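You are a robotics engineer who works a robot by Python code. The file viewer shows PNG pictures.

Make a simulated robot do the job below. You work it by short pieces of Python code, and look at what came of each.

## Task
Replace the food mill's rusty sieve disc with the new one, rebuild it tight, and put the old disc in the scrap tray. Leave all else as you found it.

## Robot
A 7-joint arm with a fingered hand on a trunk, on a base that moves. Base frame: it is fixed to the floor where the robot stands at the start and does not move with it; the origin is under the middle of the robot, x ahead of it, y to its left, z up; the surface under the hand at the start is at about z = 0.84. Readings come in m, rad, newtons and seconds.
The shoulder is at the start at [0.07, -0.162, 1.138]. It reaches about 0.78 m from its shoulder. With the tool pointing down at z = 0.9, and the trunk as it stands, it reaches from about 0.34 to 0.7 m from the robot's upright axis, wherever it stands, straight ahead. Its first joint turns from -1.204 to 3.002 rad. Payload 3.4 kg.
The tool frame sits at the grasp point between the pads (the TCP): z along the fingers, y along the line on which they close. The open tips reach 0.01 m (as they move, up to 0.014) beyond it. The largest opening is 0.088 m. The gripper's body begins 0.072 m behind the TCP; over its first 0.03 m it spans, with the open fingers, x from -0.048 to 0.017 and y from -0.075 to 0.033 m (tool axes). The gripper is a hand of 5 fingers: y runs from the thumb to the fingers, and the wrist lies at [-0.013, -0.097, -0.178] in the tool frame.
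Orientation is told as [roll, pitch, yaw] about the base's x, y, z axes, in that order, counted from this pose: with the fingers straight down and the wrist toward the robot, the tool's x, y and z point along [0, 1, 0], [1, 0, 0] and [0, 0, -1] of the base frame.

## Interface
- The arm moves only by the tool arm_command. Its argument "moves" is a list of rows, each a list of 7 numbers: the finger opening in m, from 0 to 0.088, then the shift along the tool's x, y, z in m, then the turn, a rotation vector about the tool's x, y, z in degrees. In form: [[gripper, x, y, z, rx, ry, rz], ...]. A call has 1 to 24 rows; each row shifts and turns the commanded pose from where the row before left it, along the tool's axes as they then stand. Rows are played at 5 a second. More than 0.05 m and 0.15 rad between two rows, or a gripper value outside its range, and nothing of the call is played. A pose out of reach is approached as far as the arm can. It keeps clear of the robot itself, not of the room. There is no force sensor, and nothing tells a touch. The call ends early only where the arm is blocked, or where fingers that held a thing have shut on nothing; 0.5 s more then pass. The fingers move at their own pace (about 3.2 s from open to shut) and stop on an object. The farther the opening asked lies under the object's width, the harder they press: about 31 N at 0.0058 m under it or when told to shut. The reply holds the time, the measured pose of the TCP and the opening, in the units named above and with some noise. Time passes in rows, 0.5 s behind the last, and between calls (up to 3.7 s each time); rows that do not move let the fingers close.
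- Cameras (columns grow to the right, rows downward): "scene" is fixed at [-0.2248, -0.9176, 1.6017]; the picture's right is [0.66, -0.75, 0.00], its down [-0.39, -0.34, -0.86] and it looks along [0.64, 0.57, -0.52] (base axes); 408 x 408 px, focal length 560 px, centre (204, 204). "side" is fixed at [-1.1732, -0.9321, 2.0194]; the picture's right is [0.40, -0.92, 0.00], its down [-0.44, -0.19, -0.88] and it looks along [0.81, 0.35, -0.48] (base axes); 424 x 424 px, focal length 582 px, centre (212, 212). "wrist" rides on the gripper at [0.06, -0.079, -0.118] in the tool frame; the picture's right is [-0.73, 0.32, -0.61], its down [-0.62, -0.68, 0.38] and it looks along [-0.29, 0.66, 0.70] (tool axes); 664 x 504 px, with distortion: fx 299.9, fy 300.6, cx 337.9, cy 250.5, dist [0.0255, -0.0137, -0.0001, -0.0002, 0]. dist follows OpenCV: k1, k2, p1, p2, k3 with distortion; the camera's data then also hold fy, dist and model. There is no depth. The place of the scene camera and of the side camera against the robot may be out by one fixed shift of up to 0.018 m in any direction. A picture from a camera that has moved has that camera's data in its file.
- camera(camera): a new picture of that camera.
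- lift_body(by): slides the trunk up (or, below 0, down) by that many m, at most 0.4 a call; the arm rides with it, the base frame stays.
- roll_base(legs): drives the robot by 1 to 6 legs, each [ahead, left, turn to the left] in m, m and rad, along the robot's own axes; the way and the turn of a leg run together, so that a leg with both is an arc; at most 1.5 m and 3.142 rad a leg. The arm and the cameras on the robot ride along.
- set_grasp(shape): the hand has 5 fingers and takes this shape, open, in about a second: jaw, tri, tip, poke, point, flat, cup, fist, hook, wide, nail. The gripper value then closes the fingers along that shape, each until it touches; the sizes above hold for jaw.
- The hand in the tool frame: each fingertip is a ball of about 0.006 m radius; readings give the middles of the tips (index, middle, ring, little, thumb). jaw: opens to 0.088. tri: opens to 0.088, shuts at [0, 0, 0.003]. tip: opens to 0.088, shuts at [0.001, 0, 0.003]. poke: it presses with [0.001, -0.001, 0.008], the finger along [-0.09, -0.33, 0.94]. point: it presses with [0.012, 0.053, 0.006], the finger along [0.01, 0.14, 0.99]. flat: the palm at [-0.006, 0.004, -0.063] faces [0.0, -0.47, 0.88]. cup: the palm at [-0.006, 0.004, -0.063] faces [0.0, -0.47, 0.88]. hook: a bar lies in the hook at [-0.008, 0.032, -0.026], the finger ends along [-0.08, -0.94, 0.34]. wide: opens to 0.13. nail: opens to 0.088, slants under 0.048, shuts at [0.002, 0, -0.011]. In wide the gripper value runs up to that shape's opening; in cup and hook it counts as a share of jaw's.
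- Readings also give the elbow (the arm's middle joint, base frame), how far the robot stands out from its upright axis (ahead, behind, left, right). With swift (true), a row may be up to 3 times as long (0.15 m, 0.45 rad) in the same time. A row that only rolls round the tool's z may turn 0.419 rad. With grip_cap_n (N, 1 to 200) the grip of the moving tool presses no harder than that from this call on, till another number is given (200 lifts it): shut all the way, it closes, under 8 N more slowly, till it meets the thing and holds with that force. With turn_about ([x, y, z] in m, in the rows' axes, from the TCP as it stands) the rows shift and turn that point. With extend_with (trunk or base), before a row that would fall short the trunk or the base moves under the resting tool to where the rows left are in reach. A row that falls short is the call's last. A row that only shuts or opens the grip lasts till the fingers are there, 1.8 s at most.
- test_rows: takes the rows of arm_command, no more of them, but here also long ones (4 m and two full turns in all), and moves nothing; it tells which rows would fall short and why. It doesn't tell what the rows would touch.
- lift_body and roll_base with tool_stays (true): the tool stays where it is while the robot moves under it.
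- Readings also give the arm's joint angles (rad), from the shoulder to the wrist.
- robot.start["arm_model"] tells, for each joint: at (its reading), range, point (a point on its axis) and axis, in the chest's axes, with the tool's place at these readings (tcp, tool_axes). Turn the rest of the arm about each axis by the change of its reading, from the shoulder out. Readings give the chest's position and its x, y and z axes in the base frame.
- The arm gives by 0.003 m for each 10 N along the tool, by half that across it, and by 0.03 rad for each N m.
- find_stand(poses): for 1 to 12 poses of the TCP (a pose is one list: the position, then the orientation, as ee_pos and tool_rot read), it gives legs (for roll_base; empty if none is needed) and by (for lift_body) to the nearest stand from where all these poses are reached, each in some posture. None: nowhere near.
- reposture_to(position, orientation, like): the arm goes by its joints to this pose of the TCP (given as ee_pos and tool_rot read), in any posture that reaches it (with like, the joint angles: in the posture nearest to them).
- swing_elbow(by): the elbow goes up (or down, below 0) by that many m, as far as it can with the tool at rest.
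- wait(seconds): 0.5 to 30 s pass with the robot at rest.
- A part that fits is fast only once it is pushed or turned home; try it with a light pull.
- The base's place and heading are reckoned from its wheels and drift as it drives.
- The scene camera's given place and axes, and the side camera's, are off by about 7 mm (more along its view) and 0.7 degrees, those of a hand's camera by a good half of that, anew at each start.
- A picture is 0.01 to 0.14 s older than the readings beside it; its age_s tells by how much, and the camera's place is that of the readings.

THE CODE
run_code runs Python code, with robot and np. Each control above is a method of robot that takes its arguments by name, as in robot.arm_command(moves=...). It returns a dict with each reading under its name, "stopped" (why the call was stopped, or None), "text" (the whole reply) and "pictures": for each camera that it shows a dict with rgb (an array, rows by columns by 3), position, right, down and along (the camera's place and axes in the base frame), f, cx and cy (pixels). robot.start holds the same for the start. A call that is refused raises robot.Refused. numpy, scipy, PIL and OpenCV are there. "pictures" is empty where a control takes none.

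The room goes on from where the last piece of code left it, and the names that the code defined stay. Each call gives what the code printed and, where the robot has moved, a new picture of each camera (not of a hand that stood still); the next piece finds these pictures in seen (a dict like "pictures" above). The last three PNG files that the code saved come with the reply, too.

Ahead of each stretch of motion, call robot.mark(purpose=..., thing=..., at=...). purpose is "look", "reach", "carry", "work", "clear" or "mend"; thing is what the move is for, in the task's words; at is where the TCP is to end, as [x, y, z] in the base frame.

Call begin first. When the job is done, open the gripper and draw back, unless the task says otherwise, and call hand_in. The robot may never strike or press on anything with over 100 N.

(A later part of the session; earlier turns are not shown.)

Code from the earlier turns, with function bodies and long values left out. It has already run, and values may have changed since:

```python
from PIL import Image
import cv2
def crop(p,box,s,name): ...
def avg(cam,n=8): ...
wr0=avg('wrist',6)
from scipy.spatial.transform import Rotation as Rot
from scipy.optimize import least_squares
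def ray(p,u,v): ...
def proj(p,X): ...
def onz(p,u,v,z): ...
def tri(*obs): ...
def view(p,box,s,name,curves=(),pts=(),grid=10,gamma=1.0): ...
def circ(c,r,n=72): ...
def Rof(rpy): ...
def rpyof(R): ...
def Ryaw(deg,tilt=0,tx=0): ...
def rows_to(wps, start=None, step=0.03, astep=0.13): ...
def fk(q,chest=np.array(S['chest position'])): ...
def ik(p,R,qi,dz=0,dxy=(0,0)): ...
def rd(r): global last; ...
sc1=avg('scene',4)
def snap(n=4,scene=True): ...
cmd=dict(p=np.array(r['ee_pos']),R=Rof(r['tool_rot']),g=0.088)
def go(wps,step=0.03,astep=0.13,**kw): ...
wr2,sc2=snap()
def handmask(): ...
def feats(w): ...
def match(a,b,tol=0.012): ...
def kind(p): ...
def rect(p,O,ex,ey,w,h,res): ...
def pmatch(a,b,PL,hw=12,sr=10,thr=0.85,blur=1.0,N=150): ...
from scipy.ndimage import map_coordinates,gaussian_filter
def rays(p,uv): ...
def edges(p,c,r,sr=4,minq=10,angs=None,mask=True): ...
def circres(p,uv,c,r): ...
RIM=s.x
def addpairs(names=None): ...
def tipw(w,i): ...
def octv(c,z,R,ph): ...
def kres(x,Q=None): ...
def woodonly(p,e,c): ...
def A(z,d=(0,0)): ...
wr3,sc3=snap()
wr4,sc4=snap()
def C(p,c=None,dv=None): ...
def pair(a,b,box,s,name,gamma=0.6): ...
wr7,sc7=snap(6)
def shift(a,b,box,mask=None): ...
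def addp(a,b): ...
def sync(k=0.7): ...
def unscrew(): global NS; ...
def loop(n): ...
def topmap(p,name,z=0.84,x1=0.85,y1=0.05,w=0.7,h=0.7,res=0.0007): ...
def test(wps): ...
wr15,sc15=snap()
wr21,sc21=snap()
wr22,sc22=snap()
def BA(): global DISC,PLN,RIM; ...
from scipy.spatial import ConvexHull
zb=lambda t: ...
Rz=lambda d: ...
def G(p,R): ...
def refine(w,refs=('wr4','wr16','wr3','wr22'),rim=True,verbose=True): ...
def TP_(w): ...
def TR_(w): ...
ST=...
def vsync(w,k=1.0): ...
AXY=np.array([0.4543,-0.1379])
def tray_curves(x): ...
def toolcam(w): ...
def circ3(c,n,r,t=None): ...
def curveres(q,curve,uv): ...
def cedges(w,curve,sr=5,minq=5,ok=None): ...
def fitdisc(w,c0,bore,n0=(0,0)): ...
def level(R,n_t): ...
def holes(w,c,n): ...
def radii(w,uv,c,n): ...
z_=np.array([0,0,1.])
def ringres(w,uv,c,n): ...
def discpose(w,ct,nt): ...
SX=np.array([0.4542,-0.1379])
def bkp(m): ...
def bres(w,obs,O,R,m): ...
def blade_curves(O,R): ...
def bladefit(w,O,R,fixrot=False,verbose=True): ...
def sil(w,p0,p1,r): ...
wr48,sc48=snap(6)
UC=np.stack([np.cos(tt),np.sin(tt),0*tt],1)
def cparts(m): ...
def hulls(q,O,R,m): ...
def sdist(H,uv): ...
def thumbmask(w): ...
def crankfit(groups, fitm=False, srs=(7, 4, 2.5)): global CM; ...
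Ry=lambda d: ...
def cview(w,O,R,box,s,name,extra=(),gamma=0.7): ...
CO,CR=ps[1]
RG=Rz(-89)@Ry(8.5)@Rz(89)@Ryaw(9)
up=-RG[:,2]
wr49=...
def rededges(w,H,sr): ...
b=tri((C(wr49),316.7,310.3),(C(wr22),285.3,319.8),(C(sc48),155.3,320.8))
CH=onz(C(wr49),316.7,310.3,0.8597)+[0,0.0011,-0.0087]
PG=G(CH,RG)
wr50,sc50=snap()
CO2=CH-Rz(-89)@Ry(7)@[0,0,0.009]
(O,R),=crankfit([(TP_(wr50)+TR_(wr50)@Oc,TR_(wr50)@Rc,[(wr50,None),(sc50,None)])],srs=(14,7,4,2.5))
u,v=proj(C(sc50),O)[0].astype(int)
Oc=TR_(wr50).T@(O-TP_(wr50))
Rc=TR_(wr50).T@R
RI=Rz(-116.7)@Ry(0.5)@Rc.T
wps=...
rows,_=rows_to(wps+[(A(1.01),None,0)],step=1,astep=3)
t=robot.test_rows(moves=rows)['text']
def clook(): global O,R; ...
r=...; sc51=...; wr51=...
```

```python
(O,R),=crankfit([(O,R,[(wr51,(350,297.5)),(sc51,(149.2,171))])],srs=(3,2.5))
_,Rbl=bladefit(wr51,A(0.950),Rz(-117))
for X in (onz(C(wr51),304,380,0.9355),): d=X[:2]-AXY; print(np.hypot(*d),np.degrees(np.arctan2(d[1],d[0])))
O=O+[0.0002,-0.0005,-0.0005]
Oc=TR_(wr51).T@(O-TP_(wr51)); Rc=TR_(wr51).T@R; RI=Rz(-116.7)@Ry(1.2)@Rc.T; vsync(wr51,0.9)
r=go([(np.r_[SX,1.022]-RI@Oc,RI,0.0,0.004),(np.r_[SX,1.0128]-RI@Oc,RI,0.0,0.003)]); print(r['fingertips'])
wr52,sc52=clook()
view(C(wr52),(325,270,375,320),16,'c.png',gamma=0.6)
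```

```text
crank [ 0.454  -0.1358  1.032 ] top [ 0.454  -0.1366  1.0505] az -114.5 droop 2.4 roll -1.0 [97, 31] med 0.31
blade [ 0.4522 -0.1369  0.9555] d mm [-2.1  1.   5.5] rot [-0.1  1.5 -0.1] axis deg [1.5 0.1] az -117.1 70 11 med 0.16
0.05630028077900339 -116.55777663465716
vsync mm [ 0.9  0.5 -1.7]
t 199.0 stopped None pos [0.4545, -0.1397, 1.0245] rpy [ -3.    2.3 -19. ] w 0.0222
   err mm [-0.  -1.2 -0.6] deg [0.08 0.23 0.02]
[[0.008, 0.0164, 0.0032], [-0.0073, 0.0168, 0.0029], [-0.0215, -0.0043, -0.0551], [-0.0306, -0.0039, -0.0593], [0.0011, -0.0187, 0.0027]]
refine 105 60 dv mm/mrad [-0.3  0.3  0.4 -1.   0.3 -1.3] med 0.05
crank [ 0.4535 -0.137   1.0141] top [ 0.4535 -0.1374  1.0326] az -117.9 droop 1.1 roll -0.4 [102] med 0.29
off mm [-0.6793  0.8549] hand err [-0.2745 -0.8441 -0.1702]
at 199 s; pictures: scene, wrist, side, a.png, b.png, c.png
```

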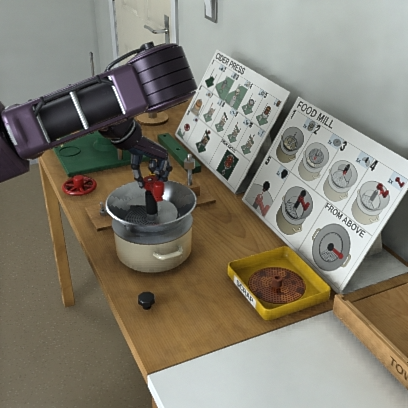

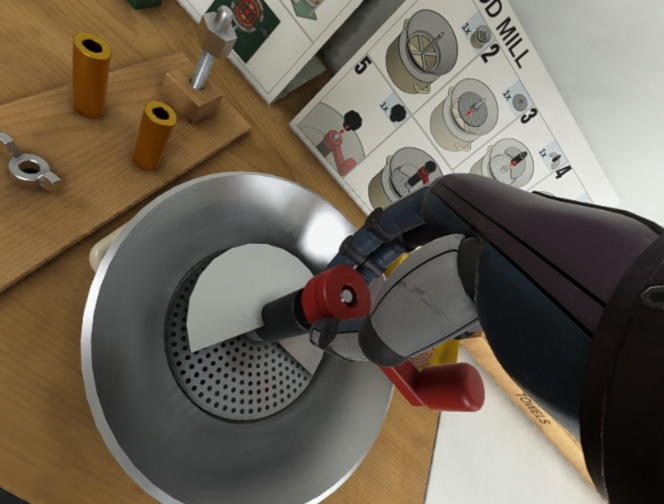

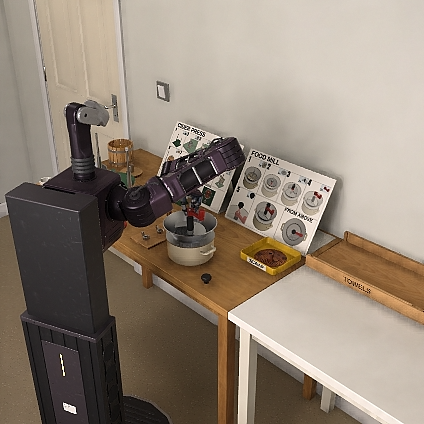

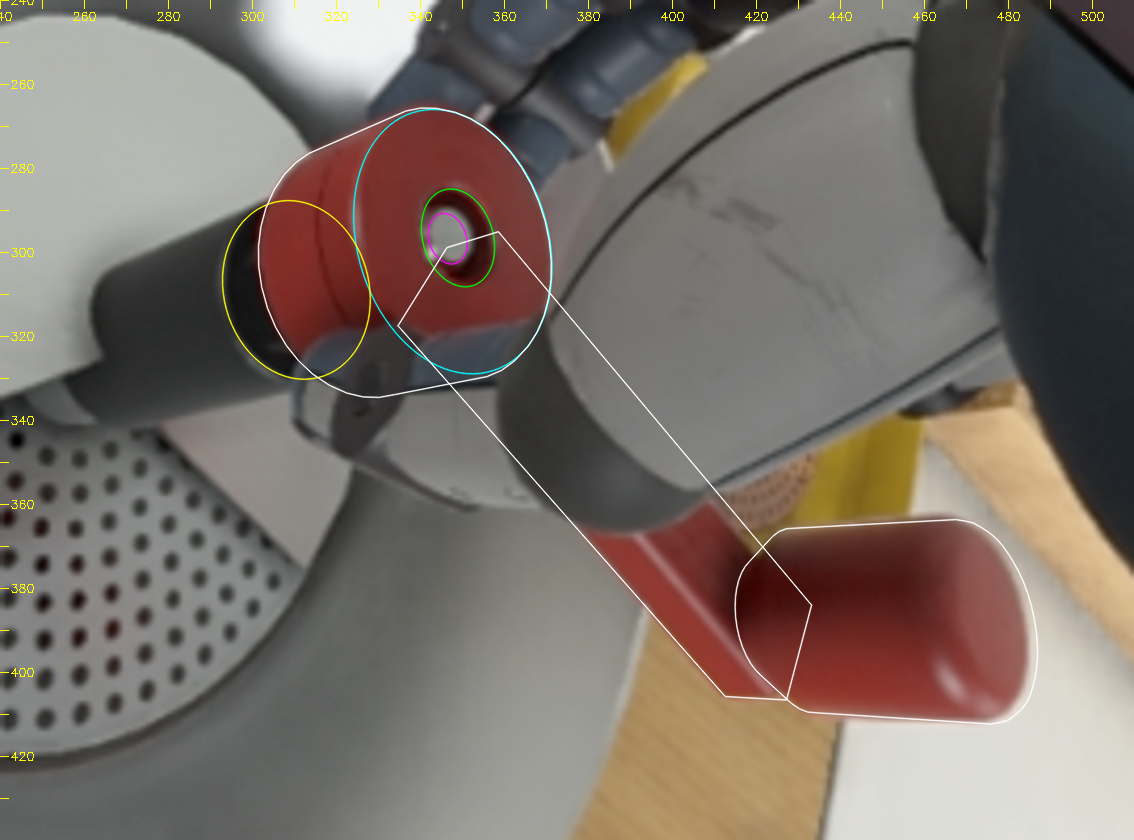

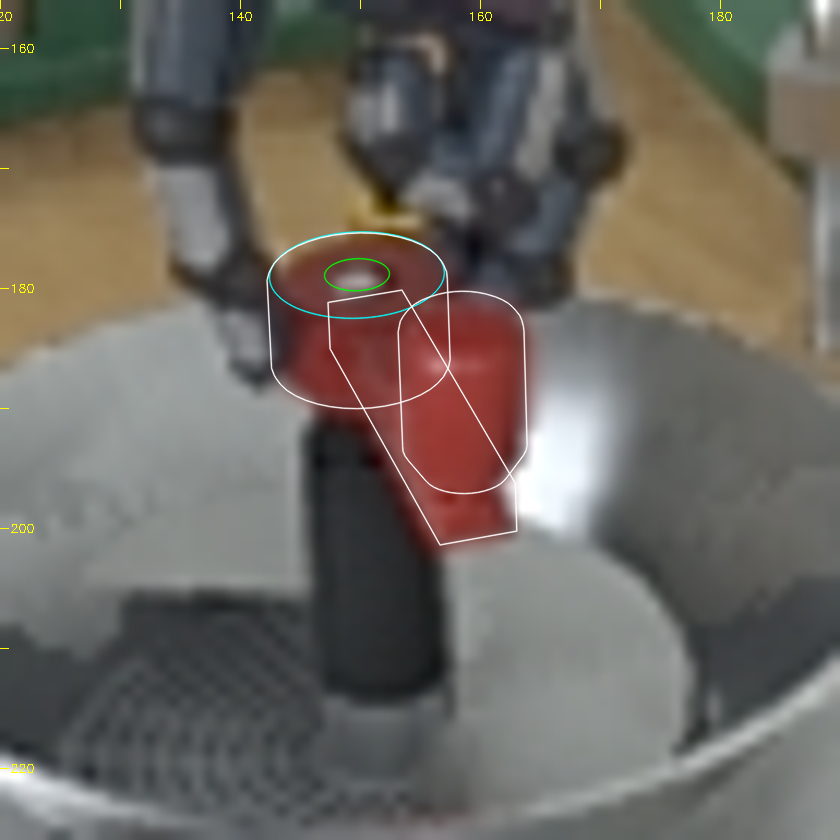

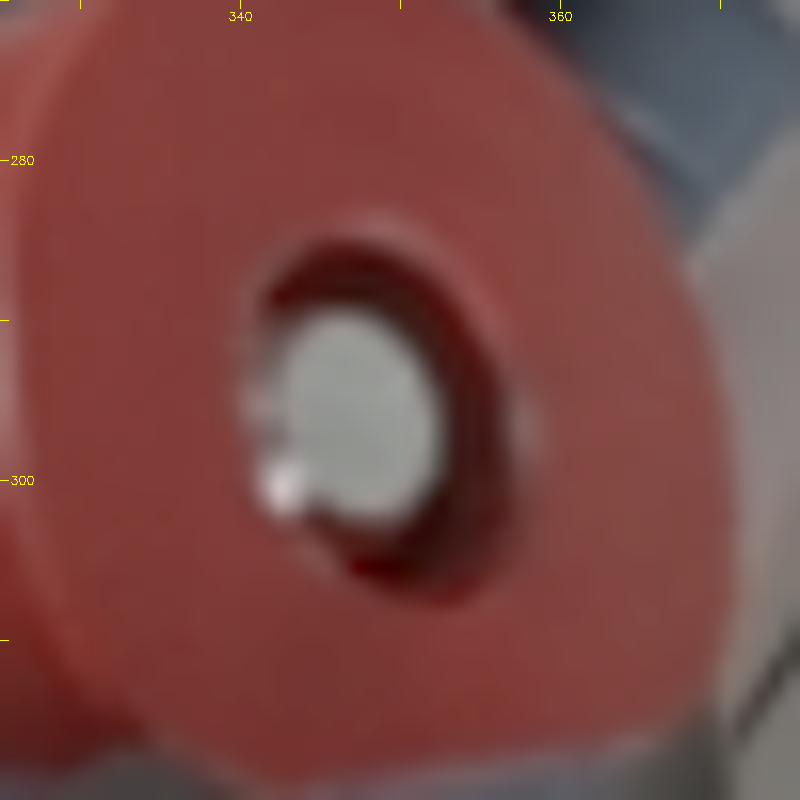

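```python
q=C(wr52); p=np.r_[SX,1.031]; J=np.array([(proj(q,p+0.001*e)-proj(q,p))[0] for e in np.eye(3)]).T
off=np.linalg.solve(J[:,:2],np.array([1.5,0.1])-1.5*J[:,2]); print(J,off)
p=cmd['p']-np.r_[off,0]*0.001; RI=Rz(0.8)@RI
r=go([(p+[0,0,-0.0012],RI,0.0,0.002),(p+[0,0,-0.0075],RI,0.0,0.0016)]); print(r['fingertips'])
wr53,sc53=clook()
```

```text
[[ 0.1843 -1.5372  1.3276]
 [-1.9038 -0.6321 -0.4483]] [-0.4923  0.2607]
t 200.4 stopped None pos [0.4553, -0.1394, 1.0183] rpy [ -3.    2.5 -18.4] w 0.0225
   err mm [ 0.3 -0.6  0.7] deg [ 0.19  0.38 -0.21]
[[0.008, 0.0164, 0.0032], [-0.0073, 0.0168, 0.0029], [-0.0215, -0.0043, -0.0551], [-0.0306, -0.0039, -0.0593], [0.0019, -0.0198, 0.0033]]
refine 101 60 dv mm/mrad [-0.5  0.3 -0.1 -1.2 -2.   1.3] med 0.05
crank [ 0.4539 -0.1367  1.0076] top [ 0.454  -0.1371  1.0261] az -117.3 droop 1.1 roll -0.9 [94] med 0.22
off mm [-0.3467  1.2046] hand err [-0.1926 -0.2456  0.6421]
at 200 s; pictures: scene, wrist, side, a.png, b.png
```

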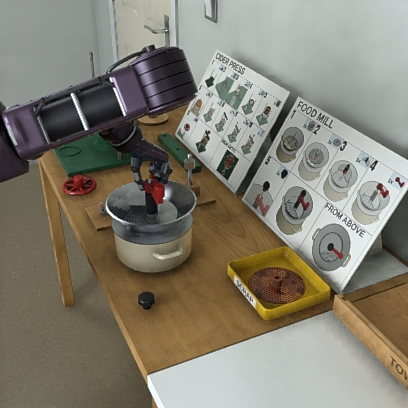

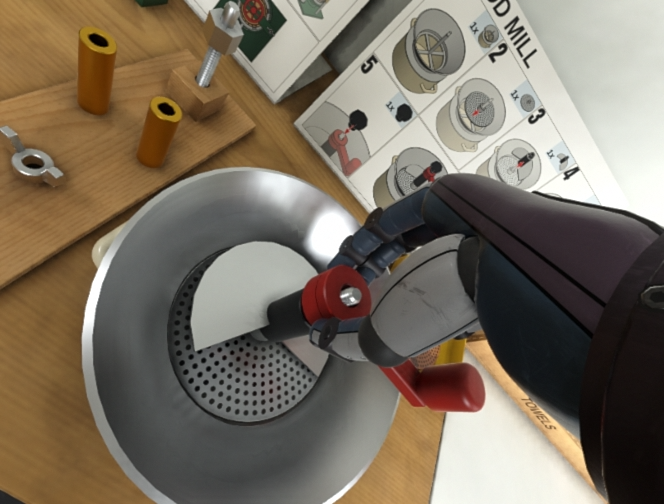

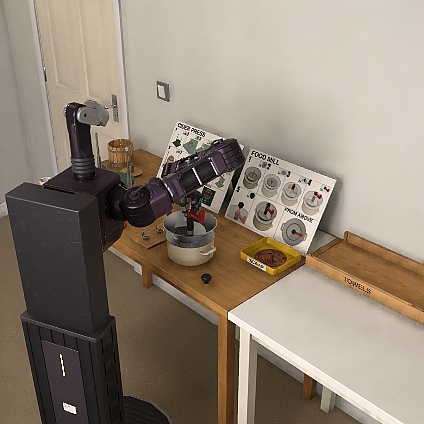

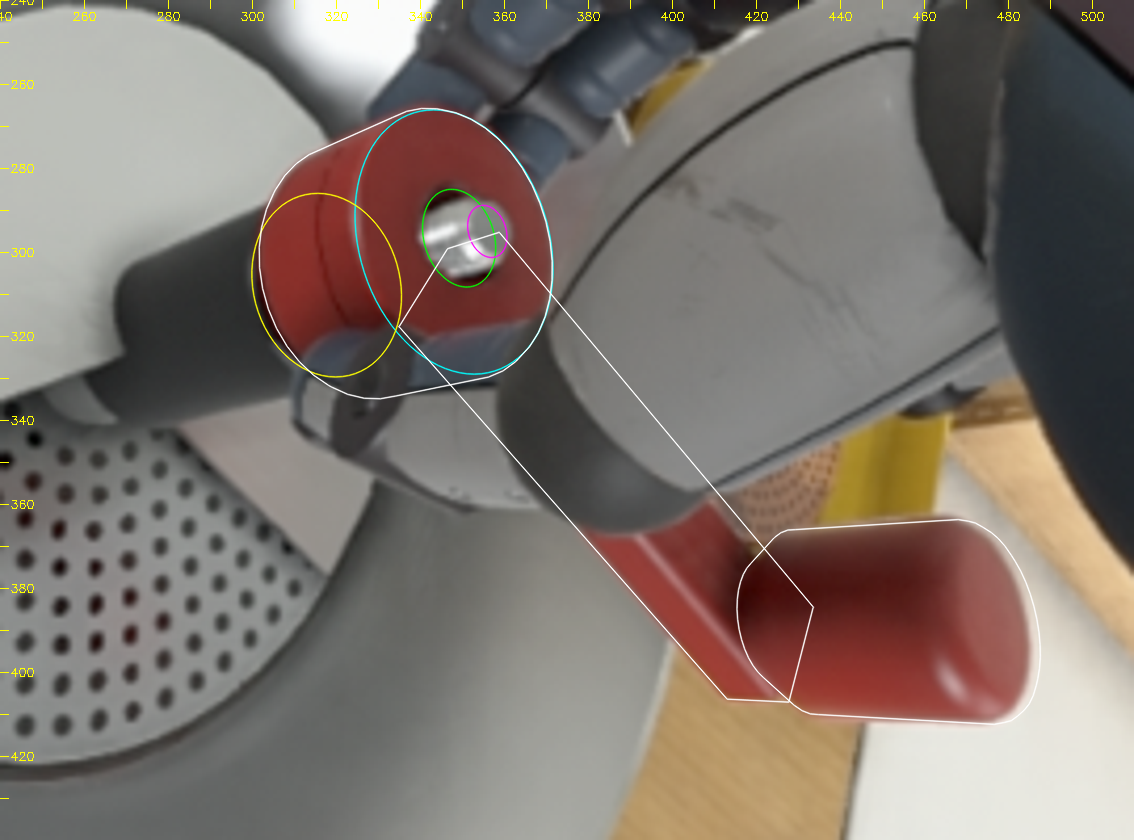

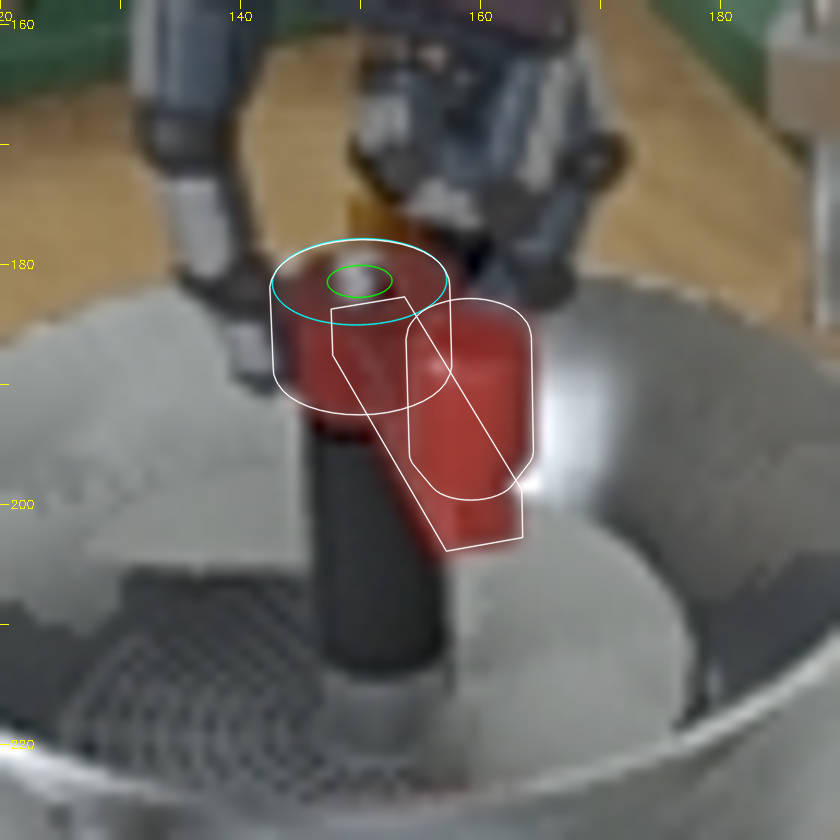

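```python
robot.mark(purpose='work',thing='red crank of the food mill (press home)',at=list(cmd['p']+[0,0,-0.0085]))
r=go([(cmd['p']+[0,0,-0.0085],RI,0.0,0.0022)]); print(r['fingertips'])
wr54,sc54=clook()
pair(sc1,sc54,(130,160,175,220),12,'c.png')
```

```text
t 201.7 stopped None pos [0.4548, -0.1392, 1.011] rpy [ -3.    2.2 -18.4] w 0.0232
   err mm [-0.2 -0.4  1.9] deg [ 0.04  0.13 -0.15]
[[0.008, 0.0164, 0.0032], [-0.0073, 0.0159, 0.0034], [-0.0215, -0.0043, -0.0551], [-0.0306, -0.0039, -0.0593], [-0.0001, -0.0209, 0.0025]]
refine 101 61 dv mm/mrad [ 0.1  0.  -0.4  0.7 -0.2  0.3] med 0.05
crank [ 0.4543 -0.1375  1.0001] top [ 0.4539 -0.1374  1.0186] az -117.2 droop 0.3 roll 1.3 [94] med 0.26
off mm [0.0719 0.4288] hand err [-0.1213 -0.3576  1.5815]
at 202 s; pictures: scene, wrist, side, a.png, b.png, c.png
```

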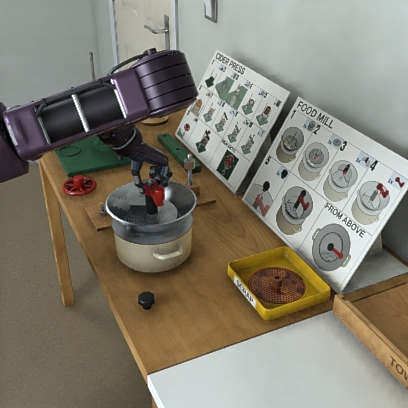

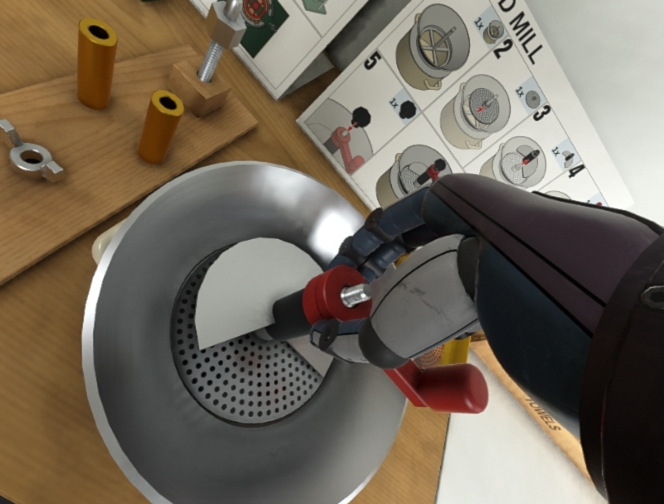

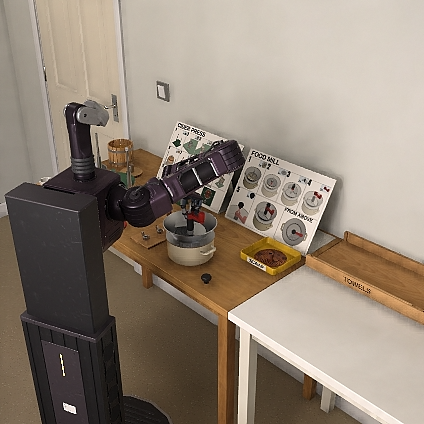

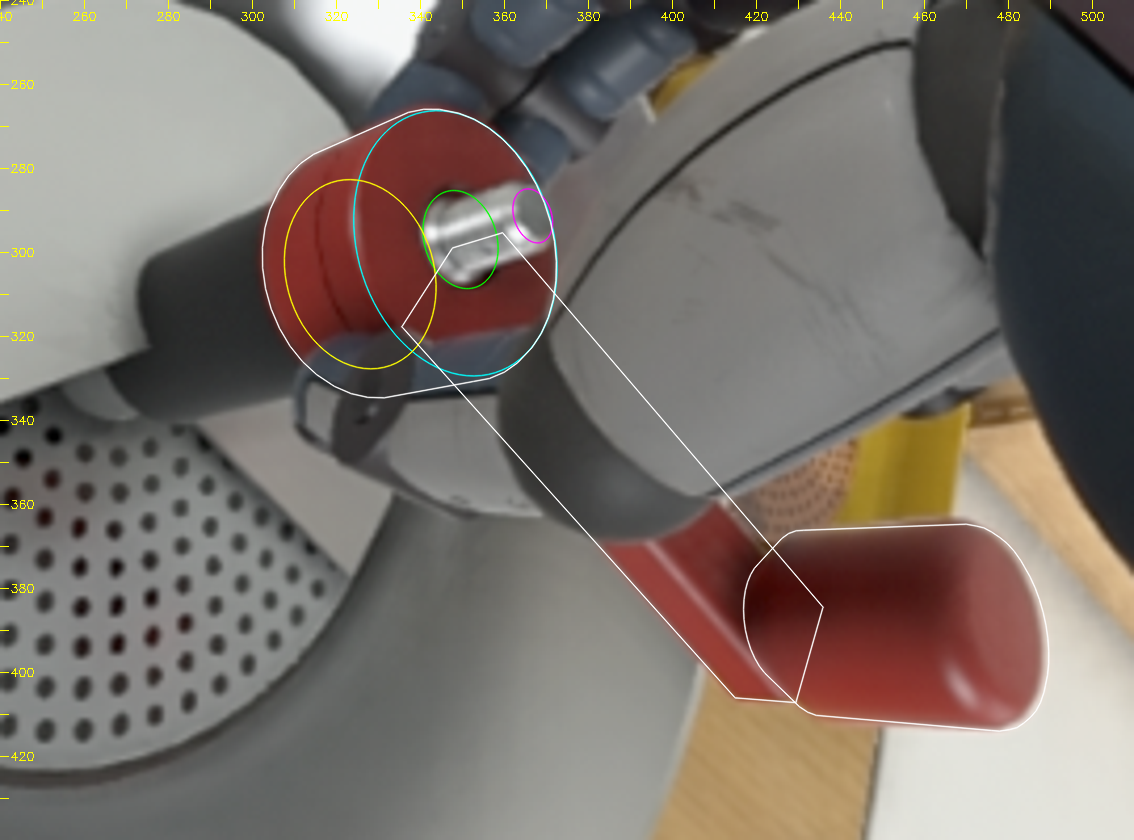

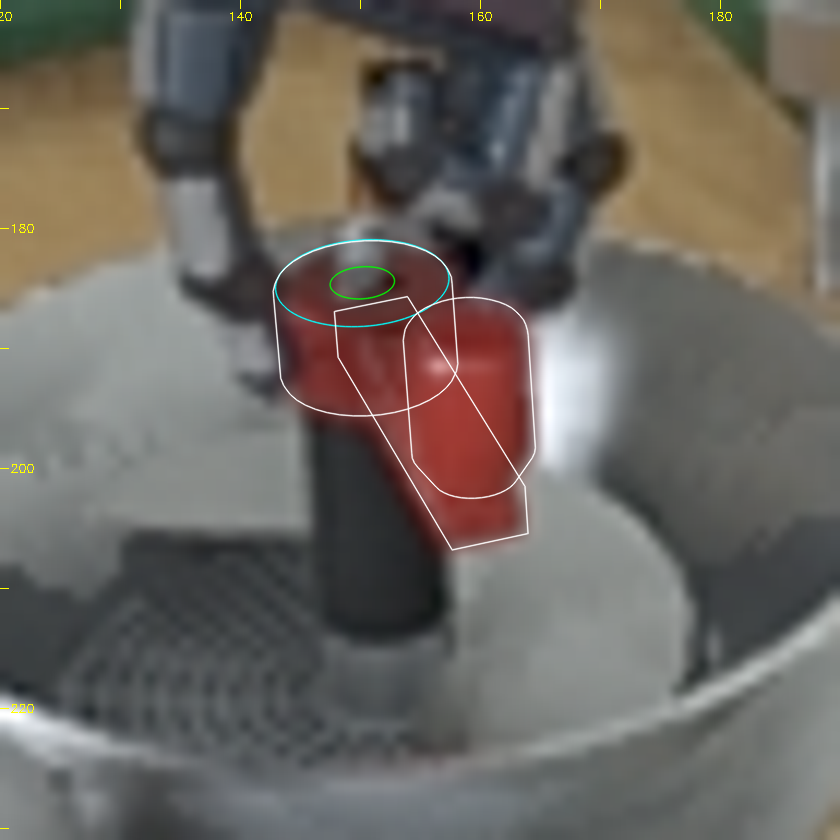

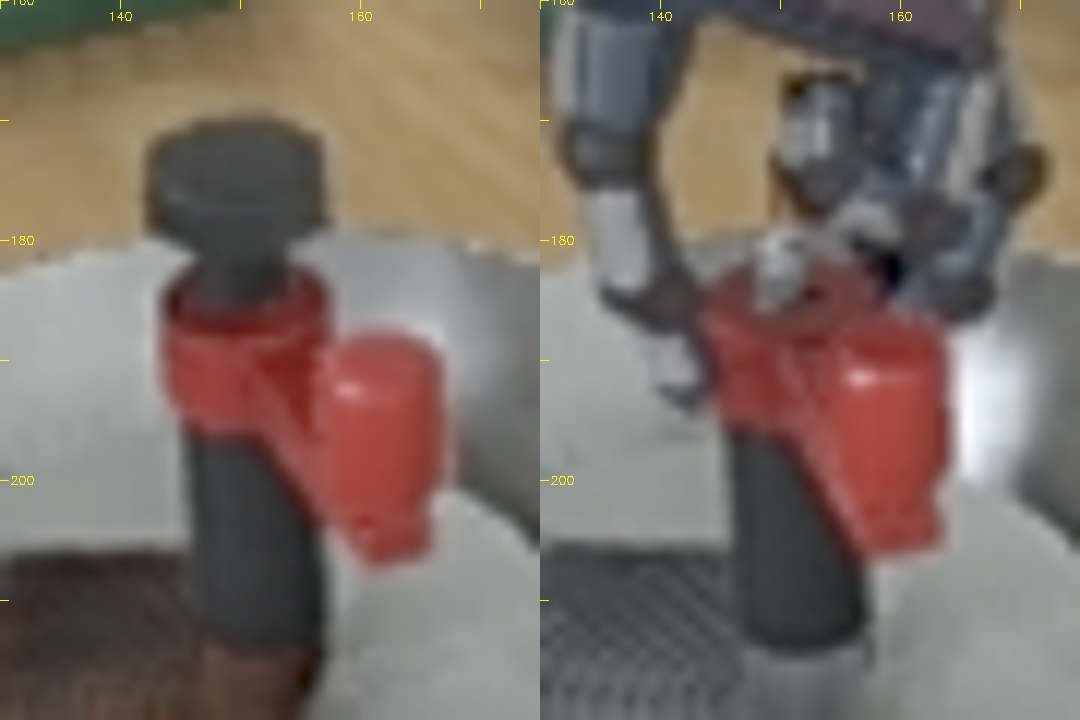

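```python
robot.mark(purpose='clear',thing='red crank of the food mill',at=list(A(1.065)))
r=go([(None,None,0.054),(A(1.04),None,None,0.015),(A(1.065,(-0.002,-0.002)),Ryaw(-10),None)])
wr55,sc55=snap(); refine(wr55)
crankfit([(O,R,[(wr55,None),(sc55,None)])])
def kparts(m=(0.0179,0.0145,0.0262,0.0085)):
    R8,z0,z1,rn=m; t=np.radians(22.5+45*np.arange(8)); U=np.stack([np.cos(t),np.sin(t),0*t],1)
    return [np.vstack([U*R8+[0,0,z0],U*R8+[0,0,z1-0.001],U*(R8-0.001)+[0,0,z1]]),np.vstack([UC*rn,UC*rn+[0,0,z0]])]
def khulls(q,O,R,m):
    o=[]
    for P in kparts(m): u=proj(q,O+P@R.T); o.append(u[ConvexHull(u).vertices])
    return o
def darkedges(w,H,sr,usemask=True):
    if 'sm' not in w: w['sm']=gaussian_filter(w['rgb'].astype(float),(0.6,0.6,0))
    im=w['sm']; hm=thumbmask(w); s=np.arange(-sr,sr+.01,0.25); out=[]
    for h in H:
        hc=np.vstack([h,h[:1]]); L=np.r_[0,np.cumsum(np.linalg.norm(np.diff(hc,axis=0),axis=1))]; l=np.arange(0,L[-1],2.0); a=np.stack([np.interp(l,L,hc[:,k]) for k in (0,1)],1)
        e=np.roll(a,-1,0)-np.roll(a,1,0); n=np.stack([e[:,1],-e[:,0]],1)/np.linalg.norm(e,axis=1)[:,None]
        for ai,ni,d in zip(a,n,sdist(H,a+2*n)):
            if d<1.7 or not(8<ai[0]<im.shape[1]-8 and 8<ai[1]<im.shape[0]-8) or hm[int(ai[1]),int(ai[0])]: continue
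            P=ai+s[:,None]*ni-0.5; v=np.stack([map_coordinates(im[...,k],[P[:,1],P[:,0]],order=1) for k in range(3)],1).max(1); g=gaussian_filter(np.gradient(v,0.25),2); i=g.argmax()
            if g[i]>5 and 1<i<len(s)-2: out.append(ai+s[i]*ni)
    return np.array(out)
KM=np.array([0.0179,0.0145,0.0262,0.0085])
def knobfit(ws,O,R,free=(0,1,5),fitm=False,srs=(6,3,2)):
    global KM
    free=list(free); x=np.r_[np.zeros(len(free)),KM if fitm else []]; Q=[C(w) for w in ws]
    def un(x):
        d=np.zeros(6); d[free]=x[:len(free)]; return O+d[:3],Rot.from_rotvec(d[3:]).as_matrix()@R,(x[len(free):] if fitm else KM)
    for sr in srs:
        E=[darkedges(w,khulls(q,*un(x)),sr if kind(w)=='wrist' else 2) for w,q in zip(ws,Q)]
        s=least_squares(lambda x:np.concatenate([sdist(khulls(q,*un(x)),e) for q,e in zip(Q,E) if len(e)]+[(un(x)[2]-KM)*300,x[:len(free)]*2]),x,loss='cauchy',f_scale=0.7,x_scale=[.001 if i<3 else .02 for i in free]+([.001]*4 if fitm else [])); x=s.x
    O2,R2,m=un(x)
    if fitm: KM=m; print('KM',m)
    print('knob',O2,'flat az',(np.degrees(np.arctan2(R2[1,0],R2[0,0]))%45).round(1),'tilt',np.degrees(R2[:2,2]).round(1),[len(e) for e in E],'med',np.median(abs(s.fun)).round(2)); return O2,R2,float(np.mean(np.minimum(abs(s.fun),1.5)))
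def kview(w,O,R,box,s,name,gamma=0.55):
    view(C(w),box,s,name,gamma=gamma); im=np.array(Image.open(name))
    for h in khulls(C(w),O,R,KM): cv2.polylines(im,[np.round((h-box[:2])*s*16).astype(np.int32)],True,(0,255,0),1,cv2.LINE_AA,4)
    Image.fromarray(im).save(name)
P=np.array([onz(C(wr15),u,v,0.865) for u,v in [(282.5,298),(301,301),(313.5,316),(313.5,335),(302,350.5),(269,333),(269.5,312)]]); c=(P[0]+P[4]+P[2]+P[5]+P[3]+P[6])/6
ph=np.degrees(np.angle(np.mean(np.exp(8j*np.arctan2(*(P-c)[:,1::-1].T)))))/8+22.5; print(c,ph)
KO,KR,_=knobfit([wr15,wr21,wr22,wr49,wr50,sc55],np.r_[c[:2],0.840],Rz(ph),fitm=True)
kview(wr49,KO,KR,(230,175,320,260),10,'a.png')
print('reference, tight at the start:'); KO0,KR0,_=knobfit([wr2,wr0,sc1],A(1.018),Rz(1),free=(0,1,2,5)); knobfit([wr2],A(1.018),Rz(1),free=(2,5)); knobfit([wr7],A(1.018),Rz(1),free=(2,5)); knobfit([wr3],A(1.018),Rz(1),free=(2,5));knobfit([wr4],A(1.018),Rz(58),free=(2,5))
```

```text
t 204.3 stopped None pos [0.452, -0.138, 1.0645] rpy [-0.1  0.  -9.8] w 0.0537
   err mm [-0.3  1.9 -0.5] deg [-0.06  0.01  0.2 ]
refine 81 70 dv mm/mrad [ 0.2 -1.5  0.   0.3 -1.7  0.9] med 0.05
crank [ 0.455  -0.1372  1.0008] top [ 0.4532 -0.1383  1.0192] az -117.2 droop 5.5 roll 3.2 [110, 27] med 0.42
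[ 0.3165 -0.2605  0.865 ] 0.14488965201750048
KM [0.0177 0.0148 0.0267 0.009 ]
knob [ 0.3158 -0.2603  0.84  ] flat az 1.7 tilt [0. 0.] [78, 101, 88, 93, 92, 30] med 0.25
reference, tight at the start:
knob [ 0.4539 -0.1374  1.0197] flat az 41.8 tilt [0. 0.] [62, 63, 22] med 0.4
knob [ 0.4543 -0.1379  1.0181] flat az 44.0 tilt [0. 0.] [62] med 0.31
knob [ 0.4543 -0.1379  1.02  ] flat az 41.6 tilt [0. 0.] [77] med 0.15
knob [ 0.4543 -0.1379  1.0193] flat az 43.8 tilt [0. 0.] [52] med 0.25
knob [ 0.4543 -0.1379  1.0194] flat az 16.4 tilt [0. 0.] [55] med 0.12
at 204 s; pictures: scene, wrist, side, a.png
```

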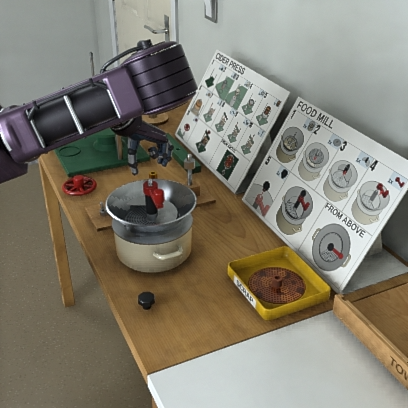

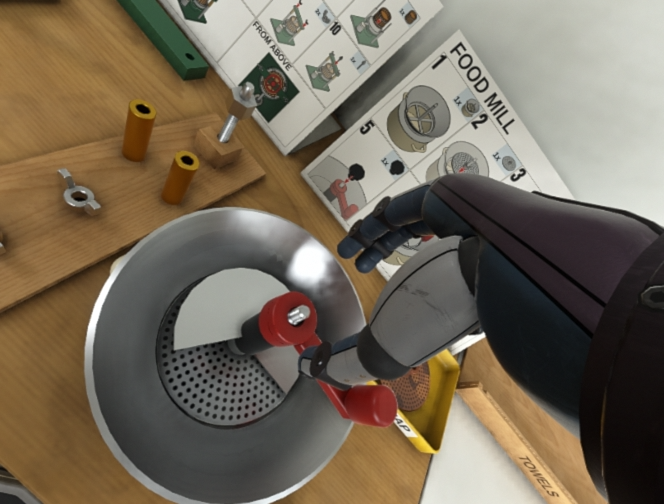

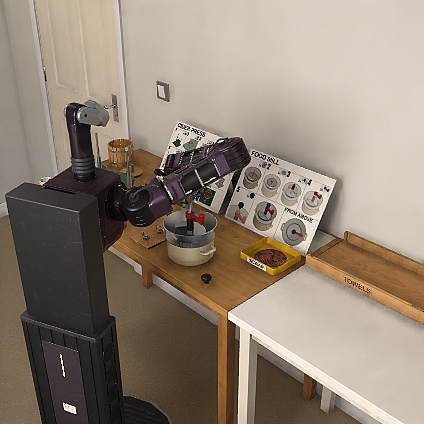

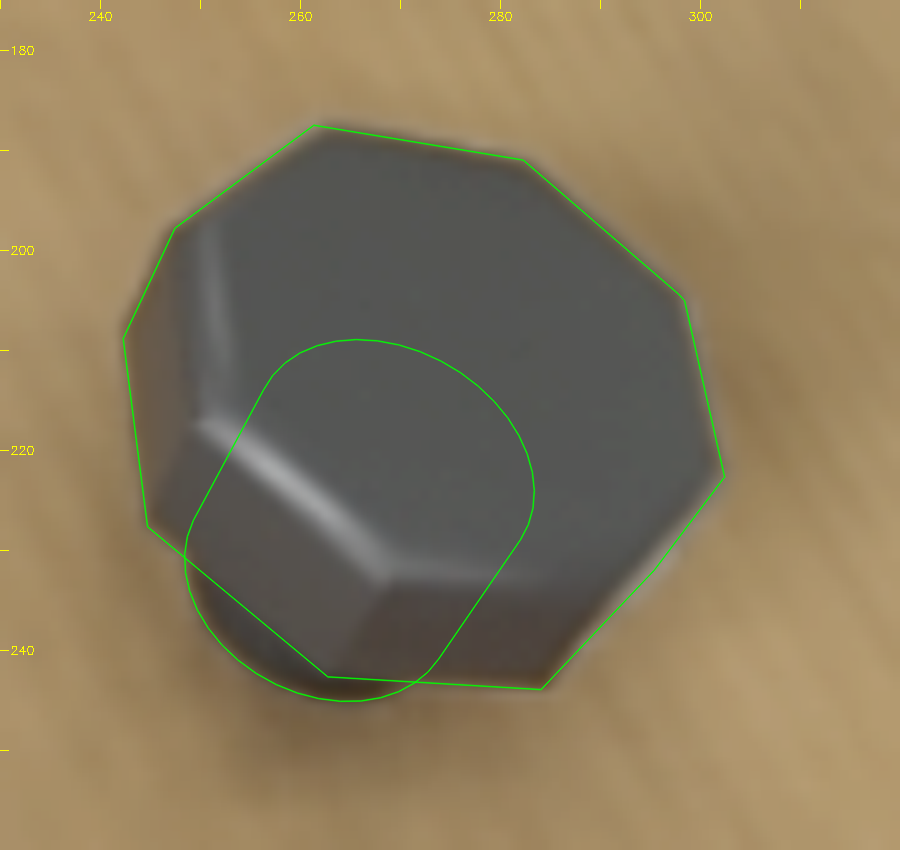

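```python
vsync(wr55,0.8); RG=Ryaw(46.7); PG=G(np.r_[KO[:2],0.8605],RG)
wps=[((0.42,-0.185,1.072),Ryaw(20),0.054),((0.35,-0.245,1.04),Ryaw(46),None),((0.322,-0.26,0.97),RG,None),(PG+[0,0,0.06],RG,None,0.025),(PG+[0,0,0.028],RG,None,0.016)]
rows,_=rows_to(wps+[(PG,RG,0.0)],step=1,astep=3); t=robot.test_rows(moves=rows)['text']; print(t)
if 'would fall short' not in t:
    robot.mark(purpose='reach',thing='black knob of the food mill',at=list(PG))
    r=go(wps); print(r['joint angles'])
    wr56,sc56=snap(); O,R,e=knobfit([wr56],KO,KR); wr56['dv']=np.r_[KO-O,0,0,0]; vsync(wr56,0.9)
    kview(wr56,KO,KR,(260,240,390,380),6,'a.png')
    if np.linalg.norm(KO-O)<0.004 and e<0.6:
        r=go([(PG,RG,0.046,0.009),(None,None,0.0),(None,None,0.0)],grip_cap_n=15); print(r['fingertips'])
        robot.mark(purpose='carry',thing='black knob of the food mill',at=list(A(1.048)))
        r=go([(PG+[0,0,0.012],RG,0.0,0.006),(PG+[0,0,0.05],Ryaw(52),0.0,0.019)]); print(r['fingertips'])
        wr57,sc57=snap(); Ok=RG.T@(KO-PG); Rk=RG.T@KR
        O,R,e=knobfit([wr57],TP_(wr57)+TR_(wr57)@Ok,TR_(wr57)@Rk,free=(0,1,3,4,5)); kview(wr57,O,R,(280,240,390,360),8,'b.png')
        print(TR_(wr57).T@(O-TP_(wr57)))
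```

```text
vsync mm [-0.1  0.4 -0.5]
every row is in reach
fingertips at the last pose, as now bent (base frame): [[0.333, -0.231, 0.861], [0.344, -0.241, 0.861], [0.327, -0.279, 0.911], [0.334, -0.286, 0.917], [0.292, -0.285, 0.861]]
t 208.0 stopped None pos [0.3137, -0.2608, 0.8942] rpy [ 0.1 -0.1 46.8] w 0.0537
   err mm [-2.7 -0.7  2.7] deg [0.16 0.   0.05]
[1.464, 1.59, -2.183, 2.224, 1.157, -0.375, -0.101]
knob [ 0.3155 -0.2599  0.84  ] flat az 1.1 tilt [0. 0.] [83] med 0.23
vsync mm [-2.3 -1.   2.7]
t 211.5 stopped None pos [0.316, -0.2603, 0.8632] rpy [ 0.1 -0.1 46.8] w 0.0264
   err mm [-0.4 -0.2 -0.3] deg [0.16 0.   0.05]
[[0.0071, 0.0188, 0.0028], [-0.0079, 0.0183, 0.0029], [-0.0205, -0.0054, -0.054], [-0.0313, -0.0052, -0.0576], [-0.0007, -0.0215, 0.0021]]
t 212.8 stopped None pos [0.3178, -0.2592, 0.9116] rpy [-0.3  0.  51.7] w 0.0266
   err mm [ 1.4  0.9 -1.9] deg [-0.18 -0.23 -0.32]
[[0.0071, 0.0188, 0.0028], [-0.0079, 0.0183, 0.0029], [-0.0205, -0.0054, -0.054], [-0.0313, -0.0052, -0.0576], [-0.0007, -0.0215, 0.0021]]
knob [ 0.319  -0.26    0.8881] flat az 6.4 tilt [-1.4  1.6] [61] med 0.03
[-0.0014  0.0001  0.0235]
at 213 s; pictures: scene, wrist, side, a.png, b.png
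```

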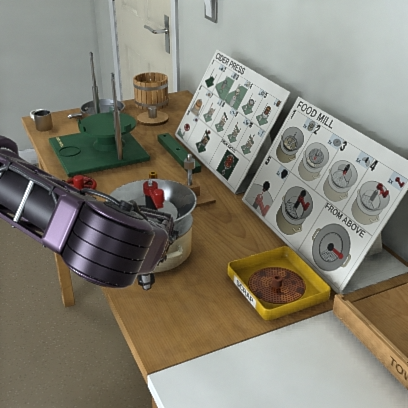

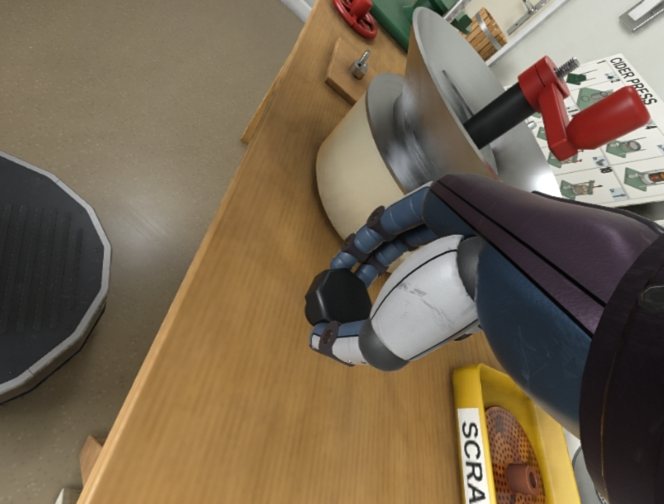

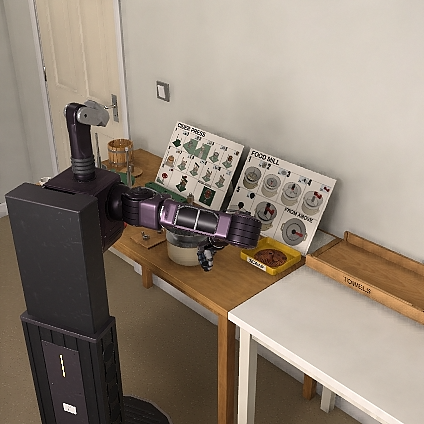

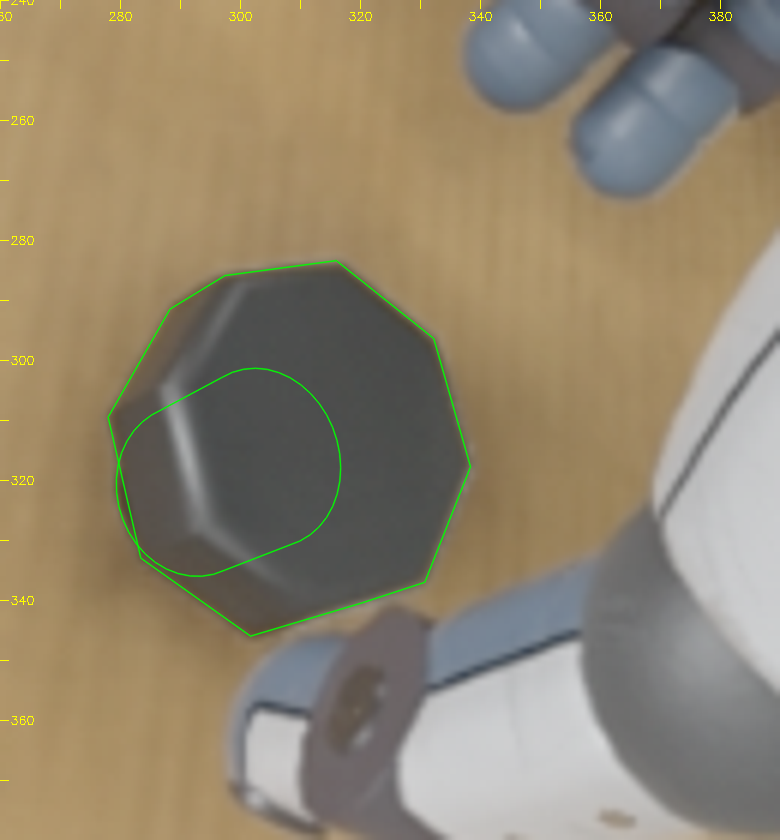

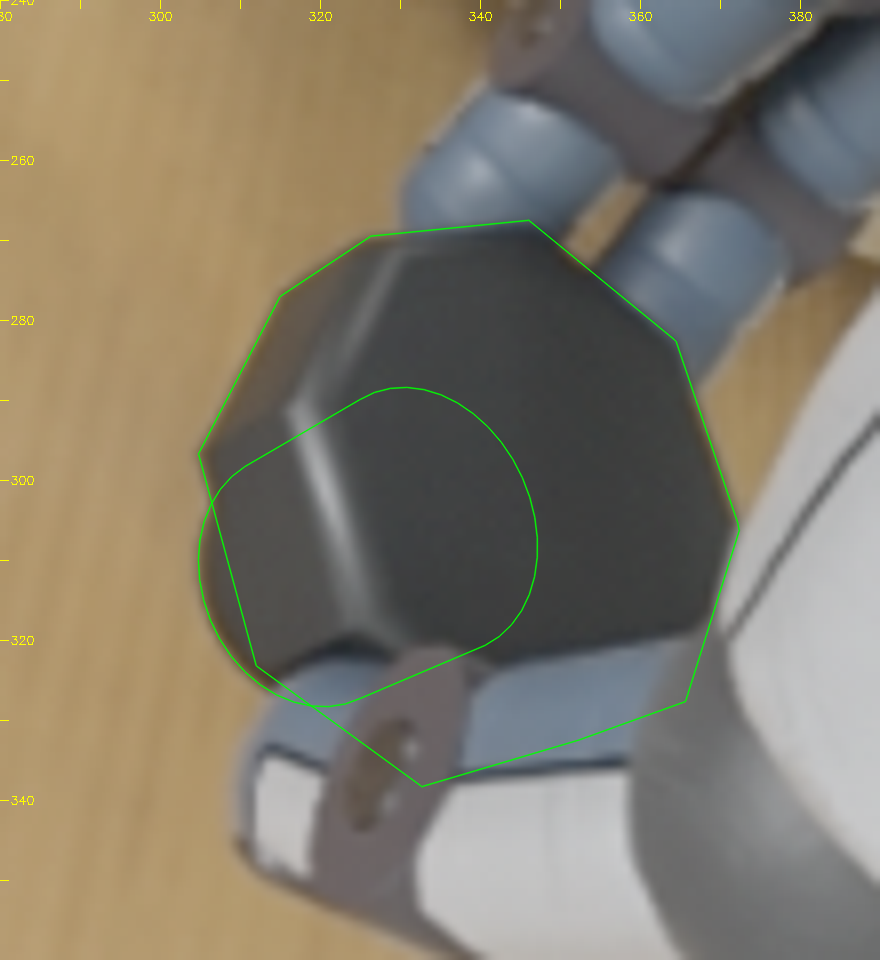

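```python
Ok=TR_(wr57).T@(O-TP_(wr57)); Rk=TR_(wr57).T@R
nk=Rk[:,2]*0.6+0.4*np.array([0,0,-1.]); RI=level(Ryaw(130),nk/np.linalg.norm(nk))
wps=[((0.318,-0.26,0.98),Ryaw(62),0.0),((0.345,-0.24,1.055),Ryaw(78),0.0),((0.40,-0.19,1.088),Ryaw(100),0.0),((0.443,-0.148,1.085),Ryaw(122),0.0,0.02),(np.r_[SX,1.046]-RI@Ok,RI,0.0,0.012),(np.r_[SX,1.034]-RI@Ok,RI,0.0,0.006)]
rows,_=rows_to(wps+[(A(1.045),None,0)],step=1,astep=3); t=robot.test_rows(moves=rows+[[0,0,0,0,0,0,20]]*9)['text']; print(t)
def refine2(w):
    # view pose from the bowl's rim, the seated disc's holes and the sheet
    refine(w,refs=('wr4','wr3'),verbose=False); c=np.array([0.4549,-0.1373,0.9308]); uv=holes(w,c,z_)
    e=woodonly(w,edges(w,RIM[:3],RIM[3],sr=3),RIM[:3]); print('refine2',len(uv),len(e),(w['dv']*1000).round(1))
def klook():
    global O,R
    w,s=snap(6); refine2(w)
    O,R,e=knobfit([w],TP_(w)+TR_(w)@Ok,TR_(w)@Rk,free=(0,1,5),srs=(4,2)); print('off mm',(O[:2]-SX)*1000,'hand err',(TP_(w)-cmd['p'])*1000)
    kview(w,O,R,(260,240,390,370),7,'a.png'); kview(s,O,R,(130,150,175,200),18,'b.png')
    view(C(w),(260,280,330,350),12,'c.png',gamma=0.6,curves=[circ(ST[0],0.003),circ(np.r_[SX,1.019],0.004)]+sil(w,np.r_[SX,1.019],np.r_[SX,1.029],0.004))
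    return w,s
if 'would fall short' not in t:
    r=go(wps); print(r['fingertips'],r['joint angles'],r['elbow'])
    wr58,sc58=klook()
```

```text
every row is in reach
fingertips at the last pose, as now bent (base frame): [[0.473, -0.148, 1.04], [0.462, -0.157, 1.04], [0.438, -0.147, 1.098], [0.43, -0.153, 1.102], [0.442, -0.121, 1.041]]
t 217.4 stopped None pos [0.4561, -0.1384, 1.0559] rpy [  1.4  -0.2 129.6] w 0.0259
   err mm [ 2.4  0.3 -1.6] deg [-0.26  0.18 -0.39]
[[0.0071, 0.0188, 0.0028], [-0.0079, 0.0183, 0.0029], [-0.0213, -0.004, -0.0552], [-0.03, -0.0033, -0.0598], [-0.0009, -0.0207, 0.003]] [1.838, 0.705, -2.021, 1.475, 2.464, -1.389, -1.707] [0.318, -0.3425, 1.2929]
refine2 41 41 [ 1.  -0.7 -0.3 -0.  -0.7  0. ]
knob [ 0.4577 -0.138   1.0321] flat az 42.6 tilt [-0.5 -0.1] [35] med 0.2
off mm [ 3.4563 -0.1021] hand err [ 3.4546 -0.4038 -1.9106]
at 217 s; pictures: scene, wrist, side, a.png, b.png, c.png
```

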